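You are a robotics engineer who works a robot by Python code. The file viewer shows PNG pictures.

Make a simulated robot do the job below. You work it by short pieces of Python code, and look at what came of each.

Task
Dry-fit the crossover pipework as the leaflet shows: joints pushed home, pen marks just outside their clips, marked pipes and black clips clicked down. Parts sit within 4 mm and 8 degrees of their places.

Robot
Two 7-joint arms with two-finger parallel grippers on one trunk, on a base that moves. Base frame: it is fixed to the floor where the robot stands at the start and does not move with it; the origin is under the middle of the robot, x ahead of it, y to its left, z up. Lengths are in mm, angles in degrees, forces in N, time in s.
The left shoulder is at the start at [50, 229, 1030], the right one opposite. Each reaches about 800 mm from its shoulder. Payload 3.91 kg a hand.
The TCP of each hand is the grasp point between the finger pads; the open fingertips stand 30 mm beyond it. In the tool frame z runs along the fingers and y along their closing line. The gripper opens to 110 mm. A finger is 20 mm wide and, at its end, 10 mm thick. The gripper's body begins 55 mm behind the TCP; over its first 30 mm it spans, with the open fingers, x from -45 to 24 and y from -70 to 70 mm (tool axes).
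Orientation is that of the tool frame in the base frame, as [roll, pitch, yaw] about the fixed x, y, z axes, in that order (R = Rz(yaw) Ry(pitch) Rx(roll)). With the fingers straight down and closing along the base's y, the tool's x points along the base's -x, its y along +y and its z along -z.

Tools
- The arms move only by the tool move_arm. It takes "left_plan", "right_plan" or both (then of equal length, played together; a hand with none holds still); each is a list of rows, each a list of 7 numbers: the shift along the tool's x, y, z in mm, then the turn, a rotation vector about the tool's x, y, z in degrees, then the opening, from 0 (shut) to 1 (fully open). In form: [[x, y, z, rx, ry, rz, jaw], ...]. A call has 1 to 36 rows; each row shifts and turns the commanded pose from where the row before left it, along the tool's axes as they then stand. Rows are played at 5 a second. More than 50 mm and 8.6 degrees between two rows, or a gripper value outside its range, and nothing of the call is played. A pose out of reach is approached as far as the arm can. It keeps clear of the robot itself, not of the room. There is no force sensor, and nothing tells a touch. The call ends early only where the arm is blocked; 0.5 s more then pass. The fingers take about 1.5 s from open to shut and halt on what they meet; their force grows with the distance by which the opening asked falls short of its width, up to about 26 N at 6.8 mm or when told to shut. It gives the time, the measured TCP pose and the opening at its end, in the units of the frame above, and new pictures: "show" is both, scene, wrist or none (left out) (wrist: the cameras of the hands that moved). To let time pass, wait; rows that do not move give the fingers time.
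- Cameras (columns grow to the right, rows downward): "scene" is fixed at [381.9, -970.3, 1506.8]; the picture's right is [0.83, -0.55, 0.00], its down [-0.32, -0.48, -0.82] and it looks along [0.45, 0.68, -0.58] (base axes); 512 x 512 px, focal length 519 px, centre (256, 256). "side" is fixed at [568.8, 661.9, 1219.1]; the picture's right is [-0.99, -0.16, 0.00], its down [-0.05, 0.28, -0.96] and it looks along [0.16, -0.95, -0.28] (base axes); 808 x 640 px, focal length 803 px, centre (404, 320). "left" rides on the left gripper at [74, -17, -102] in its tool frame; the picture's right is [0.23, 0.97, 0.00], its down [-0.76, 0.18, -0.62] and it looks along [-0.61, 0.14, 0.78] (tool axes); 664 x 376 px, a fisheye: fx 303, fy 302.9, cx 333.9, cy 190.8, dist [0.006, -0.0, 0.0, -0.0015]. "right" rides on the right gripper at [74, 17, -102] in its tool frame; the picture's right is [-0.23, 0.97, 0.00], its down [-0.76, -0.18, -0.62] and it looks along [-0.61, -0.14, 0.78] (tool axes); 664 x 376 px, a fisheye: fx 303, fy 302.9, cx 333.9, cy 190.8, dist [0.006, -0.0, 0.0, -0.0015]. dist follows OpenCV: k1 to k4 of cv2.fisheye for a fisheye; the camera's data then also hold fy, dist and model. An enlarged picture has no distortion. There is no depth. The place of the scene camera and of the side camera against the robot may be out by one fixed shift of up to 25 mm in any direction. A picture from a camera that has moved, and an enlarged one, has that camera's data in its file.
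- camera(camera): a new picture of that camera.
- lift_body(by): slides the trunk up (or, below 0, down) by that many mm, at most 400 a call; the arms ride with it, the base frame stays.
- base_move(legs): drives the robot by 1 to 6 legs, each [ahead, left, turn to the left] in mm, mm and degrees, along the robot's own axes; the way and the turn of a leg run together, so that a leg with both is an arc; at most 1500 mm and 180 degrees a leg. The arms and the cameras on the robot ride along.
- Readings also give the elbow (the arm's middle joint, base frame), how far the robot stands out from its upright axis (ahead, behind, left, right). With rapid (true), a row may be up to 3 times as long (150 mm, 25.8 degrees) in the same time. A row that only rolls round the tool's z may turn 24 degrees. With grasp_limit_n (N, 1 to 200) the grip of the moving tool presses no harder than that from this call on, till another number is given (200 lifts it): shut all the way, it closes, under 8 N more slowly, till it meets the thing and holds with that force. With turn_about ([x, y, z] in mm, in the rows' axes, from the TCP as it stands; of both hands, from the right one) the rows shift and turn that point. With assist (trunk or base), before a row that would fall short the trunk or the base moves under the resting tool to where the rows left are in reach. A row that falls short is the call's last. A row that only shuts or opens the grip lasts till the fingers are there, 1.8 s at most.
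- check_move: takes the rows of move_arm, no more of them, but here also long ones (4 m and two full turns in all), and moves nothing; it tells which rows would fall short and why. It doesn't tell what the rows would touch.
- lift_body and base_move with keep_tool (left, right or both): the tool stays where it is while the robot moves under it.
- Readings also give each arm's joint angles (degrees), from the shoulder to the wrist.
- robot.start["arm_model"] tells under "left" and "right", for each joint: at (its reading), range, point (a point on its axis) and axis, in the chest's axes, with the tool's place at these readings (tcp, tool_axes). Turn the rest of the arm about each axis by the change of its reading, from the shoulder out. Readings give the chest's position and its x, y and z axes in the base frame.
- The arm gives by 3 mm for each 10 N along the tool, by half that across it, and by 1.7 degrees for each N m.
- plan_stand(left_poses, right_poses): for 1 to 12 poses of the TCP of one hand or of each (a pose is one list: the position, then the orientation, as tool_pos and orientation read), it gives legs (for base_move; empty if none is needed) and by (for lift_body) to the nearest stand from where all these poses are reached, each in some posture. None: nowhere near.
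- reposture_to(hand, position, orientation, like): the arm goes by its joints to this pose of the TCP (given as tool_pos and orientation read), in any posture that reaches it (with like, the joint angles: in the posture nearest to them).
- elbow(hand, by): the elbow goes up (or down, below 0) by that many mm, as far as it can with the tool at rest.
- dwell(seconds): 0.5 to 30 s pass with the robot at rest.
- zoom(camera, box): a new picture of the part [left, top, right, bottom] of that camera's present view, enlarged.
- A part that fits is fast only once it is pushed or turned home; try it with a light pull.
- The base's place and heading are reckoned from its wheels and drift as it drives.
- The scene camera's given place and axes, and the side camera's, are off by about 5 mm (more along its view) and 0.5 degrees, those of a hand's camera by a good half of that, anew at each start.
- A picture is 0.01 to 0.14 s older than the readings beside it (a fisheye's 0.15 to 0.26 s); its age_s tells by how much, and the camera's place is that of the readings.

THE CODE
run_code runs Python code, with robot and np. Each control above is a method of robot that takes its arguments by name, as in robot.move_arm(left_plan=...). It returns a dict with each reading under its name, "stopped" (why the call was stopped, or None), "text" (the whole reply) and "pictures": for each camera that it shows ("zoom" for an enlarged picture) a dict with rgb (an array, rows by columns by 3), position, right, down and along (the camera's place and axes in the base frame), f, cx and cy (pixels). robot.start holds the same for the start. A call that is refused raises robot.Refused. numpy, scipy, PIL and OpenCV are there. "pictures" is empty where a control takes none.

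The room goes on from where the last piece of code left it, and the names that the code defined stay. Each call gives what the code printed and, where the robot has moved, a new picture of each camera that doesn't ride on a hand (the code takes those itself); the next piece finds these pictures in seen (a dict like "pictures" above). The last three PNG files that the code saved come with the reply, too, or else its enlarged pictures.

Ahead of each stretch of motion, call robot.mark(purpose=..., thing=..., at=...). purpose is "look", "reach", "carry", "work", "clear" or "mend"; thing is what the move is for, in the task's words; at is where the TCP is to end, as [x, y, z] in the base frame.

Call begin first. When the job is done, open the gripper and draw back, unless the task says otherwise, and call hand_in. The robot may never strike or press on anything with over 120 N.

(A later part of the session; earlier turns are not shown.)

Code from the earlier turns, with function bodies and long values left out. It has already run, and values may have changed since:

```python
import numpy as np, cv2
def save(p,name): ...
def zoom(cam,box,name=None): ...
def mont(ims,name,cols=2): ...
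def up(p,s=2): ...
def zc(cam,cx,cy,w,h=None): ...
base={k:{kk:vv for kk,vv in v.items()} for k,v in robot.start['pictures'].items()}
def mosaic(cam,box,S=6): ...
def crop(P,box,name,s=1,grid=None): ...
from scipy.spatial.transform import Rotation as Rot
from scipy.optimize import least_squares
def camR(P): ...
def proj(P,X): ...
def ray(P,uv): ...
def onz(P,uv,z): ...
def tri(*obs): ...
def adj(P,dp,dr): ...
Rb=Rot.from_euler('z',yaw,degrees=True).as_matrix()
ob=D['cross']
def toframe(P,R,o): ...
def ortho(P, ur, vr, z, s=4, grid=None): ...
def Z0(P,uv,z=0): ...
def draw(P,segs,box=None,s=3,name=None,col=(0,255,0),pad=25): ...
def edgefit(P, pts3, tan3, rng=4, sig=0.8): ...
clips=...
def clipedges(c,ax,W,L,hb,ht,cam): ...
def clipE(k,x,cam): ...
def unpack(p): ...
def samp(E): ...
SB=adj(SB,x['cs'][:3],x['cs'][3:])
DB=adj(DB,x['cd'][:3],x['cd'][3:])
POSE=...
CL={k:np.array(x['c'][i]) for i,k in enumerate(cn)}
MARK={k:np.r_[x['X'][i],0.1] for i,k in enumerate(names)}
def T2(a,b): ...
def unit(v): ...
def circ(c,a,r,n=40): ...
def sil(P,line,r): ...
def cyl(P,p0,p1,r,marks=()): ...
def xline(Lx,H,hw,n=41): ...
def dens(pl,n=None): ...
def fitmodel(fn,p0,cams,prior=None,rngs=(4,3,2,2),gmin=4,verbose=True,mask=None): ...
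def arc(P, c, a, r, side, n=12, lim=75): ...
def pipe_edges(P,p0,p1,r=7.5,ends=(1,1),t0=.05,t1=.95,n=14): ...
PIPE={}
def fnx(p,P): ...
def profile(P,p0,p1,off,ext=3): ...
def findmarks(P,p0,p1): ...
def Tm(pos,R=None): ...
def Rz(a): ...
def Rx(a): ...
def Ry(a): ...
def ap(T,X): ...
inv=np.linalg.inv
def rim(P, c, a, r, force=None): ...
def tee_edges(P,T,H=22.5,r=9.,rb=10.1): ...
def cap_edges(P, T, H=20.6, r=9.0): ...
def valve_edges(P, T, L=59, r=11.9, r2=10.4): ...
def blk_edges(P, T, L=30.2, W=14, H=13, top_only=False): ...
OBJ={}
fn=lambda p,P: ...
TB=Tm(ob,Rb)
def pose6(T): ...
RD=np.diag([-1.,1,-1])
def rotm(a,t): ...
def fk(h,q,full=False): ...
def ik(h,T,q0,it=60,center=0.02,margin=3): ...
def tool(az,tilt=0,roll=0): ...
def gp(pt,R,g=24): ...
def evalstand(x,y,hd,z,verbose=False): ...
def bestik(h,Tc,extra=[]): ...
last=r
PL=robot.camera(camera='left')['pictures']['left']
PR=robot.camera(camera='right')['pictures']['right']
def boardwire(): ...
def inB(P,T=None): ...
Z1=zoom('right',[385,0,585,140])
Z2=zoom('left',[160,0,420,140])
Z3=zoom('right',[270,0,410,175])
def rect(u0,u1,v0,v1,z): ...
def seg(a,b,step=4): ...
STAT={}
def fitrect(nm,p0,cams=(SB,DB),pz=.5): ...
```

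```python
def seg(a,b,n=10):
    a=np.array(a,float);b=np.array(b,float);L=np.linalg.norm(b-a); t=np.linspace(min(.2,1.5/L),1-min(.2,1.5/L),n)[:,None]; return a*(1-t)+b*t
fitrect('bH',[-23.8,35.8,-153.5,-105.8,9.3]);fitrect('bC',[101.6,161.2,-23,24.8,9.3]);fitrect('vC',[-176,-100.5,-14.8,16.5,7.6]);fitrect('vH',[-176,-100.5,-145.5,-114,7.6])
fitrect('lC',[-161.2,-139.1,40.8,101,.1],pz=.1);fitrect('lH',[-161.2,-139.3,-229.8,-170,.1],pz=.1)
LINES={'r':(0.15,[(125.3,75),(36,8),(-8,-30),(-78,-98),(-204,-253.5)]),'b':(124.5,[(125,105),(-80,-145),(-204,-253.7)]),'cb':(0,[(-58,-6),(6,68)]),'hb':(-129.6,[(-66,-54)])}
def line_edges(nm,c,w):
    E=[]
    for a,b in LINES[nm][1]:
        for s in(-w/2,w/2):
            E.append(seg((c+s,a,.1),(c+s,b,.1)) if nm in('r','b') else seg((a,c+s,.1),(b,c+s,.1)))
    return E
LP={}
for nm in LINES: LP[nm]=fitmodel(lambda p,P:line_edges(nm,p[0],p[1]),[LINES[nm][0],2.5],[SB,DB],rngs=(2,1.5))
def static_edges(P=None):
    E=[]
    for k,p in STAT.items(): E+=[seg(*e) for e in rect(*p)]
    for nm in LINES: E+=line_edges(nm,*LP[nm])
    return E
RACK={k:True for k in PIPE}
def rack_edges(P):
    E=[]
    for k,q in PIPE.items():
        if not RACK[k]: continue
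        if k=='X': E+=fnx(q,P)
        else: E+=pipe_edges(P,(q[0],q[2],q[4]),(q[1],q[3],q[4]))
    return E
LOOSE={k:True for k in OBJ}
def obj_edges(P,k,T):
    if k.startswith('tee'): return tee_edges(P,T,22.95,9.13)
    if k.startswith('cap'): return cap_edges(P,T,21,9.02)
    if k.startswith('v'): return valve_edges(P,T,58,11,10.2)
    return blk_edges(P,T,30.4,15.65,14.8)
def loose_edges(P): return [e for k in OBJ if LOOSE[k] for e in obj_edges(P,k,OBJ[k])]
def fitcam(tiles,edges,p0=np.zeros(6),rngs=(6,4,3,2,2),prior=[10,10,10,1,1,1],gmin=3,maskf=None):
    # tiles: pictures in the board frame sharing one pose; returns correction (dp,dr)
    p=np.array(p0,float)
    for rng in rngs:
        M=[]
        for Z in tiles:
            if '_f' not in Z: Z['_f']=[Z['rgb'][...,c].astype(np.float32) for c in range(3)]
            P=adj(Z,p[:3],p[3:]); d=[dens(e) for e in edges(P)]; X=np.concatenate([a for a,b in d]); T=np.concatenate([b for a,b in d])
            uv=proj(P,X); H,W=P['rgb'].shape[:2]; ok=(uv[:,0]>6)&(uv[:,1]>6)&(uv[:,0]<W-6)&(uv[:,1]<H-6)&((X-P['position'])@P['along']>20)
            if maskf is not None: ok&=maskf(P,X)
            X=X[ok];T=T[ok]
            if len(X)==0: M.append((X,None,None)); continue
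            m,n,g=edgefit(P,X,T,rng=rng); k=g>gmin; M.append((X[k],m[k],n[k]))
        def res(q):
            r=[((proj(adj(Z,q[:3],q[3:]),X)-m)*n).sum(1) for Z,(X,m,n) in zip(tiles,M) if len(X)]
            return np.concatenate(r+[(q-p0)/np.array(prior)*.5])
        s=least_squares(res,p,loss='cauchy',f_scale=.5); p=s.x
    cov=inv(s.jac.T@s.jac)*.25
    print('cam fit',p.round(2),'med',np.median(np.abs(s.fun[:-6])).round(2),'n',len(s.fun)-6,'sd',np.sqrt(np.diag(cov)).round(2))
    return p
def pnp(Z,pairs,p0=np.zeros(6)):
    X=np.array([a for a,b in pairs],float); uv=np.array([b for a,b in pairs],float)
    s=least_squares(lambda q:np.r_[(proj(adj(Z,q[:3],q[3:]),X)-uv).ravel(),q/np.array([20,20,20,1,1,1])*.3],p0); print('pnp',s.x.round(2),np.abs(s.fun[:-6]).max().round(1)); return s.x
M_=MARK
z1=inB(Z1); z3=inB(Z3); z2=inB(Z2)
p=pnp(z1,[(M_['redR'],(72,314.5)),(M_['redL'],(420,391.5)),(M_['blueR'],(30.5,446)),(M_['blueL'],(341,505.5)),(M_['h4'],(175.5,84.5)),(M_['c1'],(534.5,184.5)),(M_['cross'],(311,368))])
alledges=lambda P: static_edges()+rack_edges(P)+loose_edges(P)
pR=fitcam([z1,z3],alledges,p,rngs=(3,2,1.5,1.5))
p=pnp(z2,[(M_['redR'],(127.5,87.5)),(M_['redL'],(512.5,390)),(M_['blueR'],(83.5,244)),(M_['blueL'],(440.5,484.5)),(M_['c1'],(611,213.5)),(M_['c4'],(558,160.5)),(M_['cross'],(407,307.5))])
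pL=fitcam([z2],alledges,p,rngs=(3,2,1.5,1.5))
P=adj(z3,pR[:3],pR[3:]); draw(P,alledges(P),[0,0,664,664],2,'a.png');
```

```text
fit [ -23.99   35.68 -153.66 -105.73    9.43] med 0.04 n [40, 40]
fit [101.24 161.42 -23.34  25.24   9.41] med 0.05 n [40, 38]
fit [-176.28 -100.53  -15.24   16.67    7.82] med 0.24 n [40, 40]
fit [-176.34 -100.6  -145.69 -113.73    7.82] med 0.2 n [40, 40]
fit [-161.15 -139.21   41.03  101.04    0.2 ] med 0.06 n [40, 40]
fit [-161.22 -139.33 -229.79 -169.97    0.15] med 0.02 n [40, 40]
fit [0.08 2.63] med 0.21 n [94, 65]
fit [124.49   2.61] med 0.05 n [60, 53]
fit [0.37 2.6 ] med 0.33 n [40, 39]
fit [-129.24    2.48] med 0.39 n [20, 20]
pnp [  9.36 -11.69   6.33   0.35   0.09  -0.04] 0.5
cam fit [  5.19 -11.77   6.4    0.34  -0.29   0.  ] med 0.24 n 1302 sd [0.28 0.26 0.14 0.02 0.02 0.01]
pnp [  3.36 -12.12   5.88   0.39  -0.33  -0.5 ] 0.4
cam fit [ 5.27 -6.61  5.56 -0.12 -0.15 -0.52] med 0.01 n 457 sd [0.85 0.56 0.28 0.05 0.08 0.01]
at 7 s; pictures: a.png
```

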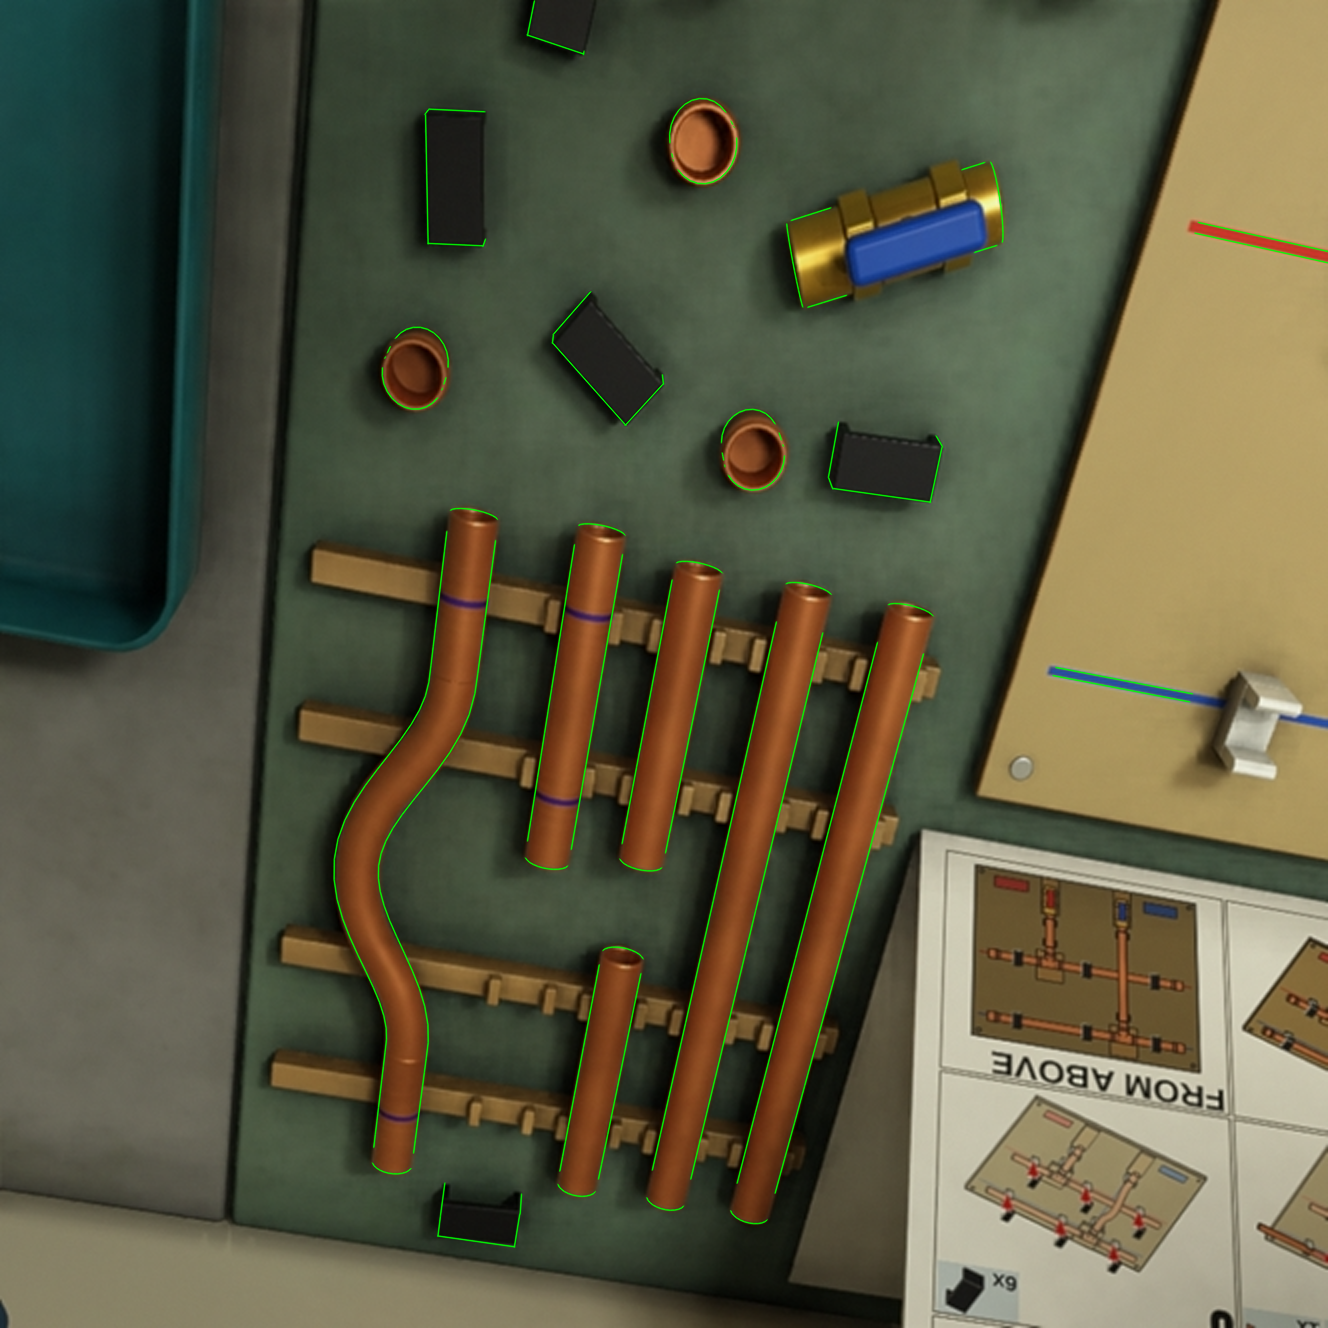

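```python
def Tr(r,h): return Tm(r[h+'_tool_pos'],Rot.from_euler('xyz',r[h+'_orientation'],degrees=True).as_matrix())
def camT(P): return Tm(P['position'],camR(P))
def withT(P,T):
    Q=dict(P); Q['position']=T[:3,3].copy(); Q['right'],Q['down'],Q['along']=T[:3,:3].T.copy(); return Q
XN={h:inv(Tr(last,h))@camT(P) for h,P in(('left',PL),('right',PR))}
print(XN)
OBS=[('right',Tr(last,'right'),camT(adj(z1,pR[:3],pR[3:])),.3),('left',Tr(last,'left'),camT(adj(z2,pL[:3],pL[3:])),.2)]
TB=Tm(ob-Rb@np.array([5.2,-10,6]),Rz(1.4))
def finger_wire(w,sg):
    y0=sg*w/2; y1=sg*(w/2+10)
    return [[(10,y0,-20),(10,y0,30),(-10,y0,30),(-10,y0,-20)],[(10,y0,30),(10,y1,30),(10,y1,5)],[(10,y1,30),(-10,y1,30),(-10,y0,30)]]
ims=[]
FZ={}
for h,P in(('right',PR),('left',PL)):
    for sg in(-1,1):
        Pt=withT(P,XN[h]); c=proj(Pt,[3,sg*58,18]); Z=withT(zoom(h,[c[0]-35,c[1]-35,c[0]+35,c[1]+35]),XN[h]); FZ[h,sg]=Z
        ims.append(draw(Z,finger_wire(109.9,sg),[0,0,664,664],1.2))
mont(ims,'a.png',2)
```

```text
{'left': array([[   0.23,   -0.76,   -0.61,   74.79],
       [   0.97,    0.18,    0.14,  -18.68],
       [   0.  ,   -0.62,    0.78, -101.13],
       [   0.  ,    0.  ,    0.  ,    1.  ]]), 'right': array([[  -0.23,   -0.76,   -0.61,   74.5 ],
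       [   0.97,   -0.17,   -0.14,   18.16],
       [   0.  ,   -0.62,    0.78, -103.27],
       [   0.  ,    0.  ,    0.  ,    1.  ]])}
at 7 s; pictures: a.png
```

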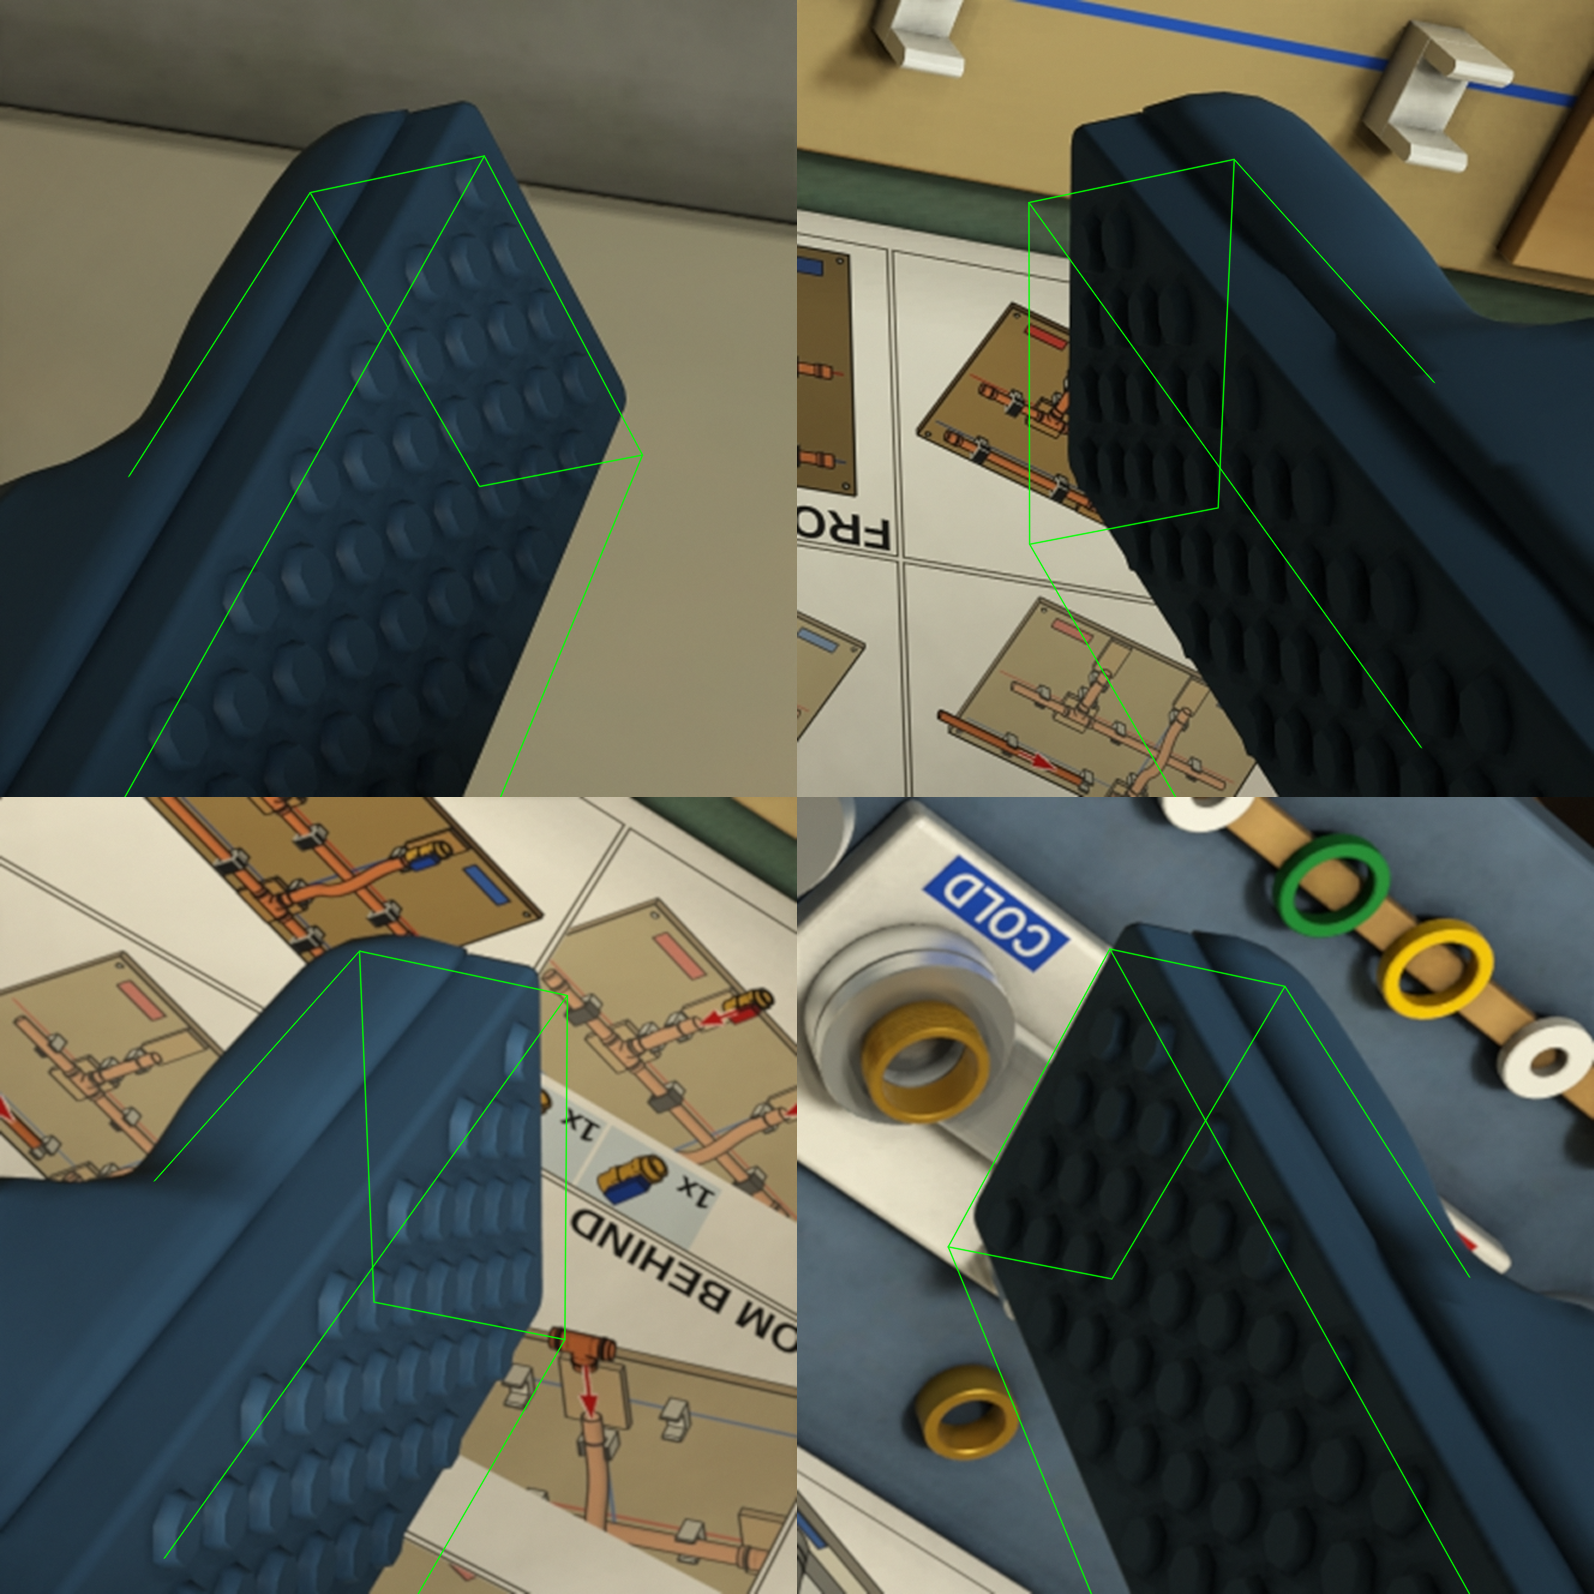

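```python
for i in range(2):
    r=robot.camera(camera='right'); print(r['text']); print(r['pictures']['right']['position'],r.keys())
for h in('left','right'):
    print(h,(inv(Tr(robot.start,h))@camT(base[h]))[:3,3])
    q=last[h+'_joint angles']; C=Tm(last['chest position'],np.array(last['chest axes']).T)
    print((C@fk(h,q))[:3,3],last[h+'_tool_pos'])
print(np.round(XN['right'],4)); print(np.round((inv(Tr(robot.start,'right'))@camT(base['right'])),4).tolist())
```

```text
taken
[ 778.2 -508.7 1463.1] dict_keys(['stopped', 'text', 'taken', 'pictures'])
taken
[ 778.2 -508.7 1463.1] dict_keys(['stopped', 'text', 'taken', 'pictures'])
left [  74.5  -18.  -102.9]
[ 756.52  -60.13 1348.78] [756.3, -60.8, 1348.4]
right [  72.95   17.13 -102.87]
[ 853.17 -493.29 1360.59] [853.4, -493.9, 1359.8]
[[  -0.23   -0.76   -0.61   74.5 ]
 [   0.97   -0.17   -0.14   18.16]
 [   0.     -0.62    0.78 -103.27]
 [   0.      0.      0.      1.  ]]
[[-0.2292, -0.7593, -0.6091, 72.9499], [0.9734, -0.1796, -0.1424, 17.127], [-0.0013, -0.6255, 0.7802, -102.8728], [0.0, 0.0, 0.0, 1.0]]
at 7 s; pictures: none, as the robot has not moved
```

```python
from scipy.spatial.transform import Slerp
CMD={h:Tr(last,h) for h in('left','right')}
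for h in CMD: CMD[h][:3,:3]=Rz(24.7)@RD
JAW={'left':1.,'right':1.}
def jw(mm): return float(np.clip(mm/110.,0,1))
def path(h,wps,smooth=2.4,w=8.0,T0=None,j0=None,n=None):
    # wps: (pose in board frame, mm per row, jaw or None)
    Ts=[CMD[h] if T0 is None else T0]; js=[JAW[h] if j0 is None else j0]; ts=[0.]
    for wp in wps:
        T=TB@wp[0]; d=np.linalg.norm(T[:3,3]-Ts[-1][:3,3]); a=np.degrees(Rot.from_matrix(Ts[-1][:3,:3].T@T[:3,:3]).magnitude())
        rv=Rot.from_matrix(Ts[-1][:3,:3].T@T[:3,:3]).as_rotvec()
        ts.append(ts[-1]+max(d/wp[1],a/w,.3)); Ts.append(T); js.append(wp[2] if len(wp)>2 and wp[2] is not None else js[-1])
    N=int(np.ceil(ts[-1]+smooth)) if n is None else n
    ts=np.array(ts)*(N-smooth)/ts[-1]
    P=np.array([T[:3,3] for T in Ts]); sl=Slerp(ts,Rot.from_matrix([T[:3,:3] for T in Ts]))
    out=[]
    for k in range(1,N+1):
        tt=np.clip(k-np.linspace(0,smooth,13),0,ts[-1])
        out.append((Tm([np.interp(tt,ts,P[:,i]).mean() for i in range(3)],sl(tt).mean().as_matrix()),float(np.interp(tt,ts,js).mean())))
    return out
def rows(h,pth,T0=None):
    T=CMD[h] if T0 is None else T0; R=[]
    for Tn,j in pth:
        d=inv(T)@Tn; R.append([float(v) for v in np.r_[d[:3,3],np.degrees(Rot.from_matrix(d[:3,:3]).as_rotvec()),np.clip(j,0,1)]]); T=Tn
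    return R
def report(r,hs):
    for h in hs:
        M=Tr(r,h); d=inv(TB)[:3,:3]@(M[:3,3]-CMD[h][:3,3]); a=np.degrees(Rot.from_matrix(M[:3,:3]@CMD[h][:3,:3].T).as_rotvec())
        print(h,'t',r['t'],'tip(board)',ap(inv(TB)@M,[0,0,24]).round(1),'meas-cmd',d.round(1),a.round(2),'w',r[h+'_grip_width'],'q',r[h+'_joint angles'],'chest',r['chest position'])
    if r['stopped']: print('STOPPED',r['stopped'])
def play(show='none',**kw):
    global last
    pp={h:kw.pop(h) for h in('left','right') if h in kw}
    N=max(len(p) for p in pp.values())
    for h in pp: pp[h]=pp[h]+[pp[h][-1]]*(N-len(pp[h]))
    for i in range(0,N,36):
        a={h+'_plan':rows(h,p[i:i+36]) for h,p in pp.items()}
        r=robot.move_arm(show=show,**a,**kw); last=r
        for h,p in pp.items(): CMD[h],JAW[h]=p[i:i+36][-1]
        if r['stopped']: print(r['text']); break
    report(r,pp); return r
def check(**pp):
    N=max(len(p) for p in pp.values()); st=int(np.ceil(N/36))
    a={}
    for h,p in pp.items():
        p=p+[p[-1]]*(N-len(p)); a[h+'_plan']=rows(h,p[::-1][::st][::-1])
    r=robot.check_move(**a); print(N,'rows:',r['text']); return r
def chestT(r=None):
    r=r or last; u,s,v=np.linalg.svd(np.array(r['chest axes']).T); return Tm(r['chest position'],u@v)
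def simik(h,pth,q0=None,C=None,every=3):
    q=np.array(last[h+'_joint angles'] if q0 is None else q0); C=chestT() if C is None else C; out=[]
    for i,(T,j) in enumerate(pth):
        q,e=ik(h,inv(C)@T,q,it=10,center=.01)
        if i%every==every-1 or i==len(pth)-1: print(i,q.round().astype(int),'e%.0f'%e)
    return q
# clearance model
def boxpts(x,y,z,st=4):
    g=[np.linspace(a,b,max(2,int(abs(b-a)/st)+1)) for a,b in(x,y,z)]; G=np.stack(np.meshgrid(*g,indexing='ij'),-1)
    m=np.zeros(G.shape[:3],bool); m[[0,-1]]=True; m[:,[0,-1]]=True; m[:,:,[0,-1]]=True; return G[m]
BODY={h:np.concatenate([boxpts((-24,24),(-66,66),(-78,-55),8),boxpts((-29,29),(-66,66),(-110,-78),10),boxpts((-45,-24),(-25,25),(-97,-56),7),boxpts((-42,42),(-42,42),(-230,-110),14),boxpts((29,98),(s*17-25,s*17+25),(-130,-88),8)]) for h,s in(('right',1),('left',-1))}
def fingerpts(w):
    a=np.concatenate([boxpts((-10,10),(w/2,w/2+10),(4,30),2.5),boxpts((-11,11),(w/2,w/2+15),(-43,4),5),boxpts((-15,15),(w/2,w/2+17),(-55,-43),6)]); return np.concatenate([a,a*[1,-1,1]])
def sdbox(X,lo,hi):
    c=(np.array(lo)+hi)/2; q=np.abs(X-c)-(np.array(hi)-lo)/2; return np.linalg.norm(np.maximum(q,0),axis=1)+np.minimum(q.max(1),0)
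def sdcyl(X,a,b,r):
    a=np.array(a,float);b=np.array(b,float);L=np.linalg.norm(b-a);d=(b-a)/L; t=(X-a)@d; q=np.c_[np.linalg.norm(X-a-t[:,None]*d,axis=1)-r,np.abs(t-L/2)-L/2]
    return np.linalg.norm(np.maximum(q,0),axis=1)+np.minimum(q.max(1),0)
SC={}
def addbox(k,lo,hi,T=None): SC[k]=(lambda X,lo=lo,hi=hi,Ti=(None if T is None else inv(T)): sdbox(X if Ti is None else ap(Ti,X),lo,hi))
def addcyl(k,*cs): SC[k]=lambda X,cs=cs: np.min([sdcyl(X,*c) for c in cs],0)
addbox('table',(-195,-1200,-50),(395,135,-12.2)); addbox('board',(-178,-265,-12),(168,136,0)); addbox('wall',(394,-1200,-50),(500,900,900)); addbox('tray',(-95,-800,-20),(158,-528,55))
addbox('leaflet',(0,-278,0),(200,140,305),Tm((182,0,-8),Ry(29.8))); addbox('scrap',(60,140,-40),(175,260,10))
for k in('bH','bC','vC','vH'): q=STAT[k]; addbox(k,(q[0],q[2],0),(q[1],q[3],q[4]))
for k,c in CL.items():
    hu,hv,ht=(12,7,27.7) if clips[k][2]=='v' else (7,12,25); addbox(k,(c[0]-hu,c[1]-hv,0),(c[0]+hu,c[1]+hv,ht))
for u in(135.5,185.5,265.5,315.5): addbox('rail%d'%u,(u-5,-491,-12),(u+5,-290,0)); addbox('stops%d'%u,(u-5,-417,0),(u+5,-290,5))
def addX(T): # T: origin mid-chord, x along, z towards the bow
    s_,b_=xline(231.4,24.6,65.4,21); ln=ap(T,np.c_[s_,0*s_,b_]); addcyl('X',*[(ln[i],ln[i+1],7.5) for i in range(20)])
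for k,q in PIPE.items():
    if k!='X': addcyl(k,((q[0],q[2],q[4]),(q[1],q[3],q[4]),7.5))
addX(Tm((225.8,-442.5,7.3),Rx(90)))
def addobj(k,T):
    if k.startswith('tee'): addcyl(k,(ap(T,(0,-23,0)),ap(T,(0,23,0)),9.8),(T[:3,3],ap(T,(23,0,0)),9.8))
    elif k.startswith('cap'): addcyl(k,(T[:3,3],ap(T,(0,0,-21)),9.8))
    elif k.startswith('v'): SC[k]=lambda X,Ti=inv(T): np.minimum(sdbox(ap(Ti,X),(-58,-13,-11.4),(0,13,11.4)),sdbox(ap(Ti,X),(-51,-6,0),(-13,6,28)))
    else: addbox(k,(-15.2,-7.9,-14.8),(15.2,7.9,0),T)
for k,T in OBJ.items(): addobj(k,T)
def clear(h,pth,ignore=(),wmin=0,held=None,top=4):
    res={}
    for i,(T,j) in enumerate(pth):
        Tb=inv(TB)@T; parts={'finger':ap(Tb,fingerpts(max(j*110,wmin))),'body':ap(Tb,BODY[h])}
        if held is not None: parts['held']=ap(Tb,held)
        for pn,X in parts.items():
            if X[:,2].min()>330: continue
            for k,f in SC.items():
                if k in ignore: continue
                d=f(X).min()
                if d<res.get((pn,k),(1e9,))[0]: res[pn,k]=(d,i)
    print('clearance:',[(a,b,round(float(d),1),i) for (a,b),(d,i) in sorted(res.items(),key=lambda t:t[1][0])[:top]])
def mark(purpose,thing,T): robot.mark(purpose=purpose,thing=thing,at=[float(v) for v in (TB@T)[:3,3].round()])
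def sh(T,du=0,dv=0,dw=0): return Tm((du,dv,dw))@T
G=gp((160.4,-403.65,7.35),tool(0,0),24)
pth=path('right',[(sh(G,dw=150),45,jw(22)),(sh(G,dw=45),25,jw(22))])
check(right=pth); simik('right',pth); clear('right',pth)
```

```text
15 rows: every row is in reach
2 [   2  118   17   97  121 -103   20] e0
5 [-13 114  13  99 113 -85  27] e0
8 [-41 118  18  90 112 -65  31] e0
11 [-60 121  23  84 114 -53  31] e0
14 [-63 141  -2  81 153 -33  10] e4
clearance: [('finger', 'S1', 32.9, 14), ('finger', 'M', 33.0, 14), ('finger', 'X', 35.4, 14), ('finger', 'stops135', 42.5, 14)]
at 7 s; pictures: scene, side
```

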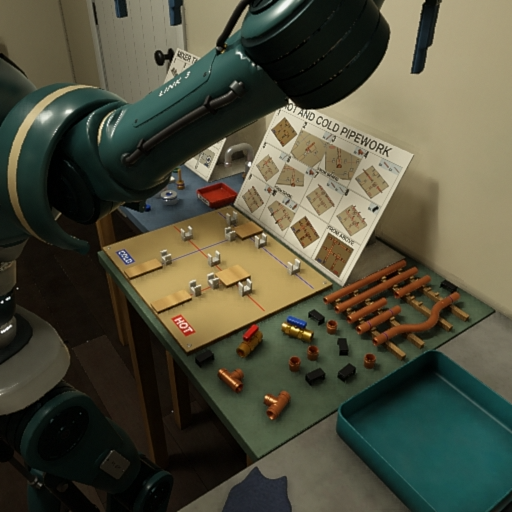

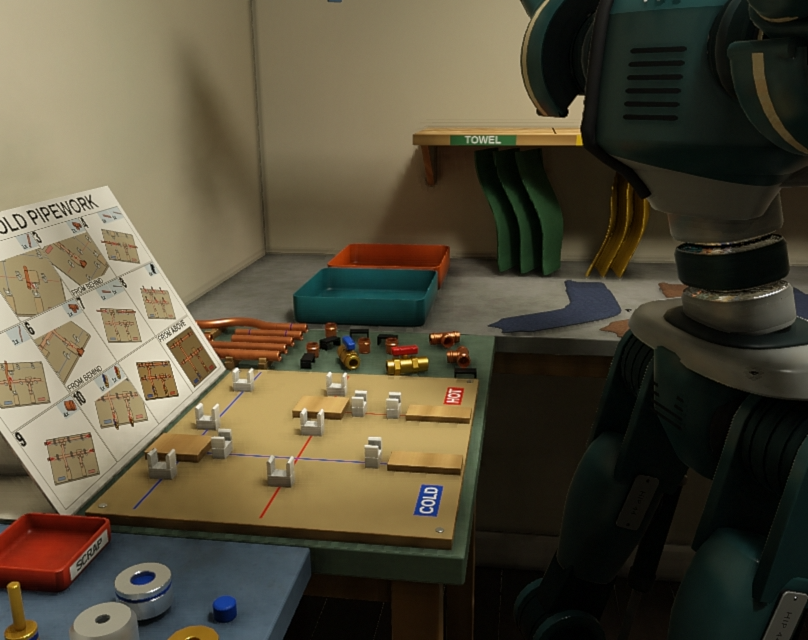

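```python
def jpath(h,q0,q1,n=20):
    C=chestT(); return [(C@fk(h,np.array(q0)+(np.array(q1)-q0)*t),JAW[h]) for t in np.linspace(0,1,n)]
def repost(h,Tb,q):
    global last
    T=TB@Tb; r=robot.reposture_to(hand=h,position=[float(v) for v in T[:3,3]],orientation=[float(v) for v in Rot.from_matrix(T[:3,:3]).as_euler('xyz',degrees=True)],like=[float(v) for v in q]); last=r; CMD[h]=T; report(r,[h]); return r
T1=sh(G,dw=130)
q1,e=ik('right',inv(chestT())@TB@T1,[25,59,-29,78,63,-84,29]); print(q1,e)
jp=jpath('right',last['right_joint angles'],q1)
for T,j in jp[::3]: print(pose6(inv(TB)@T))
clear('right',jp)
```

```text
[ 51.58  70.69 -51.96  86.35  78.07 -90.44  34.85] 1.2486420310737742e-12
[np.float64(29.2), np.float64(-413.8), np.float64(531.8), np.float64(-180.0), np.float64(-0.1), np.float64(-156.6)]
[np.float64(55.1), np.float64(-467.5), np.float64(482.5), np.float64(176.9), np.float64(1.6), np.float64(-168.1)]
[np.float64(77.3), np.float64(-502.3), np.float64(419.9), np.float64(174.5), np.float64(1.1), np.float64(-176.8)]
[np.float64(97.7), np.float64(-514.0), np.float64(350.7), np.float64(173.5), np.float64(-0.4), np.float64(177.5)]
[np.float64(117.3), np.float64(-502.1), np.float64(282.5), np.float64(173.9), np.float64(-1.9), np.float64(175.0)]
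[np.float64(136.3), np.float64(-469.7), np.float64(222.0), np.float64(175.8), np.float64(-2.2), np.float64(175.4)]
[np.float64(154.5), np.float64(-422.0), np.float64(174.1), np.float64(178.8), np.float64(-0.9), np.float64(178.5)]
clearance: [('finger', 'tray', 96.7, 19), ('finger', 'leaflet', 99.8, 19), ('finger', 'L2', 116.5, 19), ('finger', 'X', 117.3, 19)]
at 7 s; pictures: none, as the robot has not moved
```

```python
q1,e=ik('right',inv(chestT())@TB@T1,[30,64,-33,84,68,-86,30],center=0); print(q1)
mark('reach','marked pipe',G)
repost('right',T1,q1)
pth=path('right',[(sh(G,dw=85),30,jw(40)),(sh(G,dw=38),15,jw(22))]); clear('right',pth)
r=play(right=pth)
def tiles(h,boxes): return [zoom(h,b) for b in boxes]
PR=robot.camera(camera='right')['pictures']['right']
draw(inB(PR),alledges(inB(PR)),[0,0,664,376],2,'a.png');
```

```text
[ 38.39  65.1  -31.54  86.34  69.95 -97.81  32.73]
right t 9.4 tip(board) [ 160.9 -403.4  136.9] meas-cmd [ 0.5  0.3 -0.5] [ 0.  -0.1 -0.1] w 109.9 q [38.0, 64.3, -30.5, 86.3, 69.0, -98.4, 32.8] chest [378.4, -235.2, 1245.6]
clearance: [('finger', 'S1', 26.2, 7), ('finger', 'M', 26.3, 7), ('finger', 'X', 29.2, 7), ('finger', 'stops135', 35.7, 7)]
right t 11.7 tip(board) [ 160.6 -403.5   44.7] meas-cmd [ 0.2  0.2 -0.7] [-0.2  0.1 -0.1] w 21.9 q [31.1, 59.7, -33.1, 79.6, 64.4, -87.3, 30.2] chest [378.6, -235.1, 1245.6]
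at 12 s; pictures: scene, side, a.png
```

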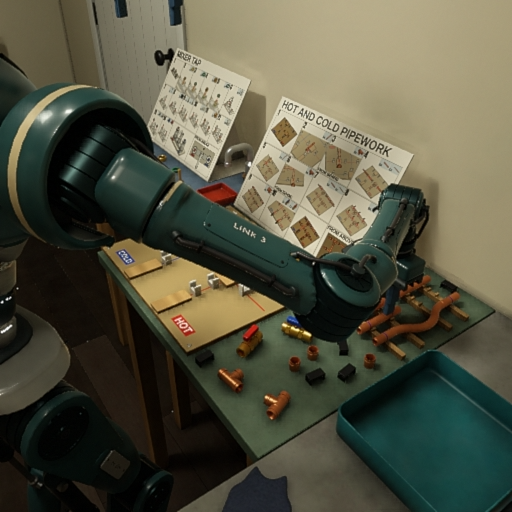

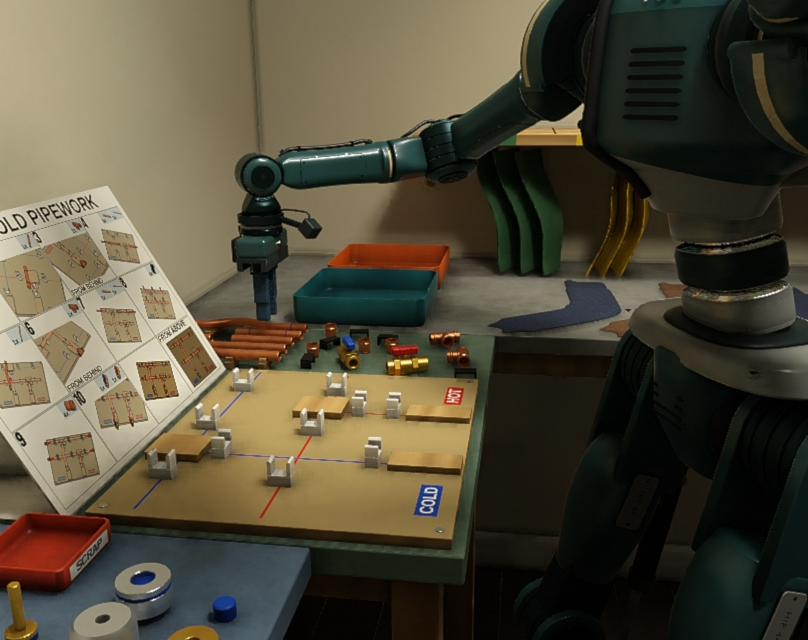

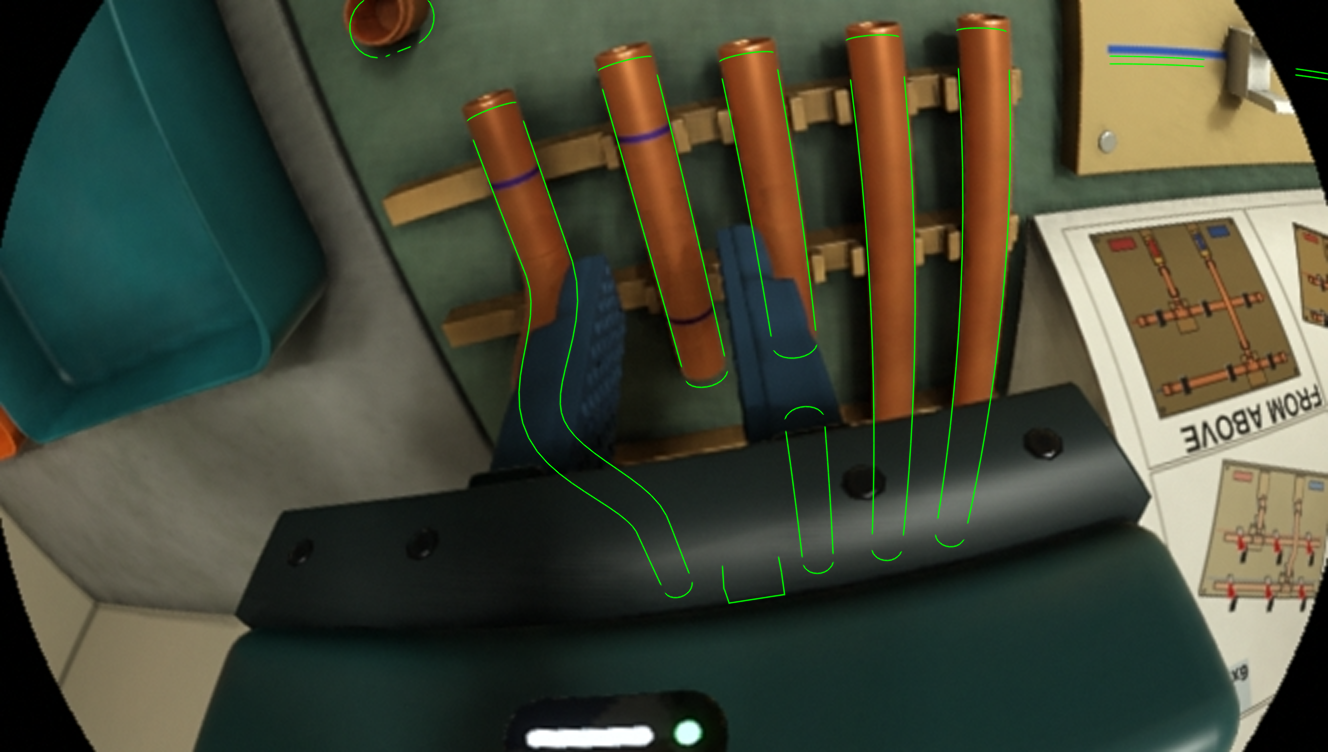

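```python
def fz(cam,X,half=None,S=6):
    b=dict(base[cam]); b.update(POSE[cam]); c=proj(b,np.array(X,float)); H,W=b['rgb'].shape[:2]
    if half is not None: S=min(6,W/(2*half*b['f']/np.linalg.norm(b['position']-X)))
    w,h=W/S/2,H/S/2; cx=np.clip(c[0],w,W-w); cy=np.clip(c[1],h,H-h)
    Z=dict(zoom(cam,[cx-w,cy-h,cx+w,cy+h])); Z.update(POSE[cam]); return Z
def toolB(h): return inv(TB)@CMD[h]
def gwire(T,w): return [ap(T,e) for sg in(-1,1) for e in finger_wire(w,sg)]
Tt=toolB('right'); c=ap(Tt,[0,0,-10])
ZD=fz('side',c); ZS=fz('scene',c)
mont([draw(ZD,gwire(Tt,21.9),s=3,pad=60),draw(ZS,gwire(Tt,21.9),s=4,pad=50)],'a.png',2)
Zb=fz('side',ap(Tt,[20,0,-80]),S=4)
wire=[ap(Tt,e) for e in rect(-24,24,-66,66,-55)+rect(-45,-24,-25,25,-56)]+[ap(Tt,[(74,17,-102),(74-6,17,-102+8)])]
draw(Zb,wire,[0,0,808,640],2,'b.png')
HT=[inB(zoom('right',b)) for b in([170,0,330,160],[290,0,450,160],[420,0,600,140])]
pc=fitcam(HT,lambda P:rack_edges(P)+loose_edges(P)+static_edges(),p0=np.array([3,0,0,0,0,0.]),rngs=(12,8,5,3,2,2),maskf=lambda P,X:(X[:,0]<170)|(X[:,1]>-350)&(X[:,0]<235))
mont([draw(adj(Z,pc[:3],pc[3:]),alledges(adj(Z,pc[:3],pc[3:])),[0,0,664,664],1) for Z in HT],'c.png',3)
```

```text
cam fit [ 3.74 -0.85 -1.26  0.15 -0.12  0.16] med 0.34 n 262 sd [0.19 0.18 0.06 0.06 0.07 0.01]
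at 12 s; pictures: a.png, b.png, c.png
```

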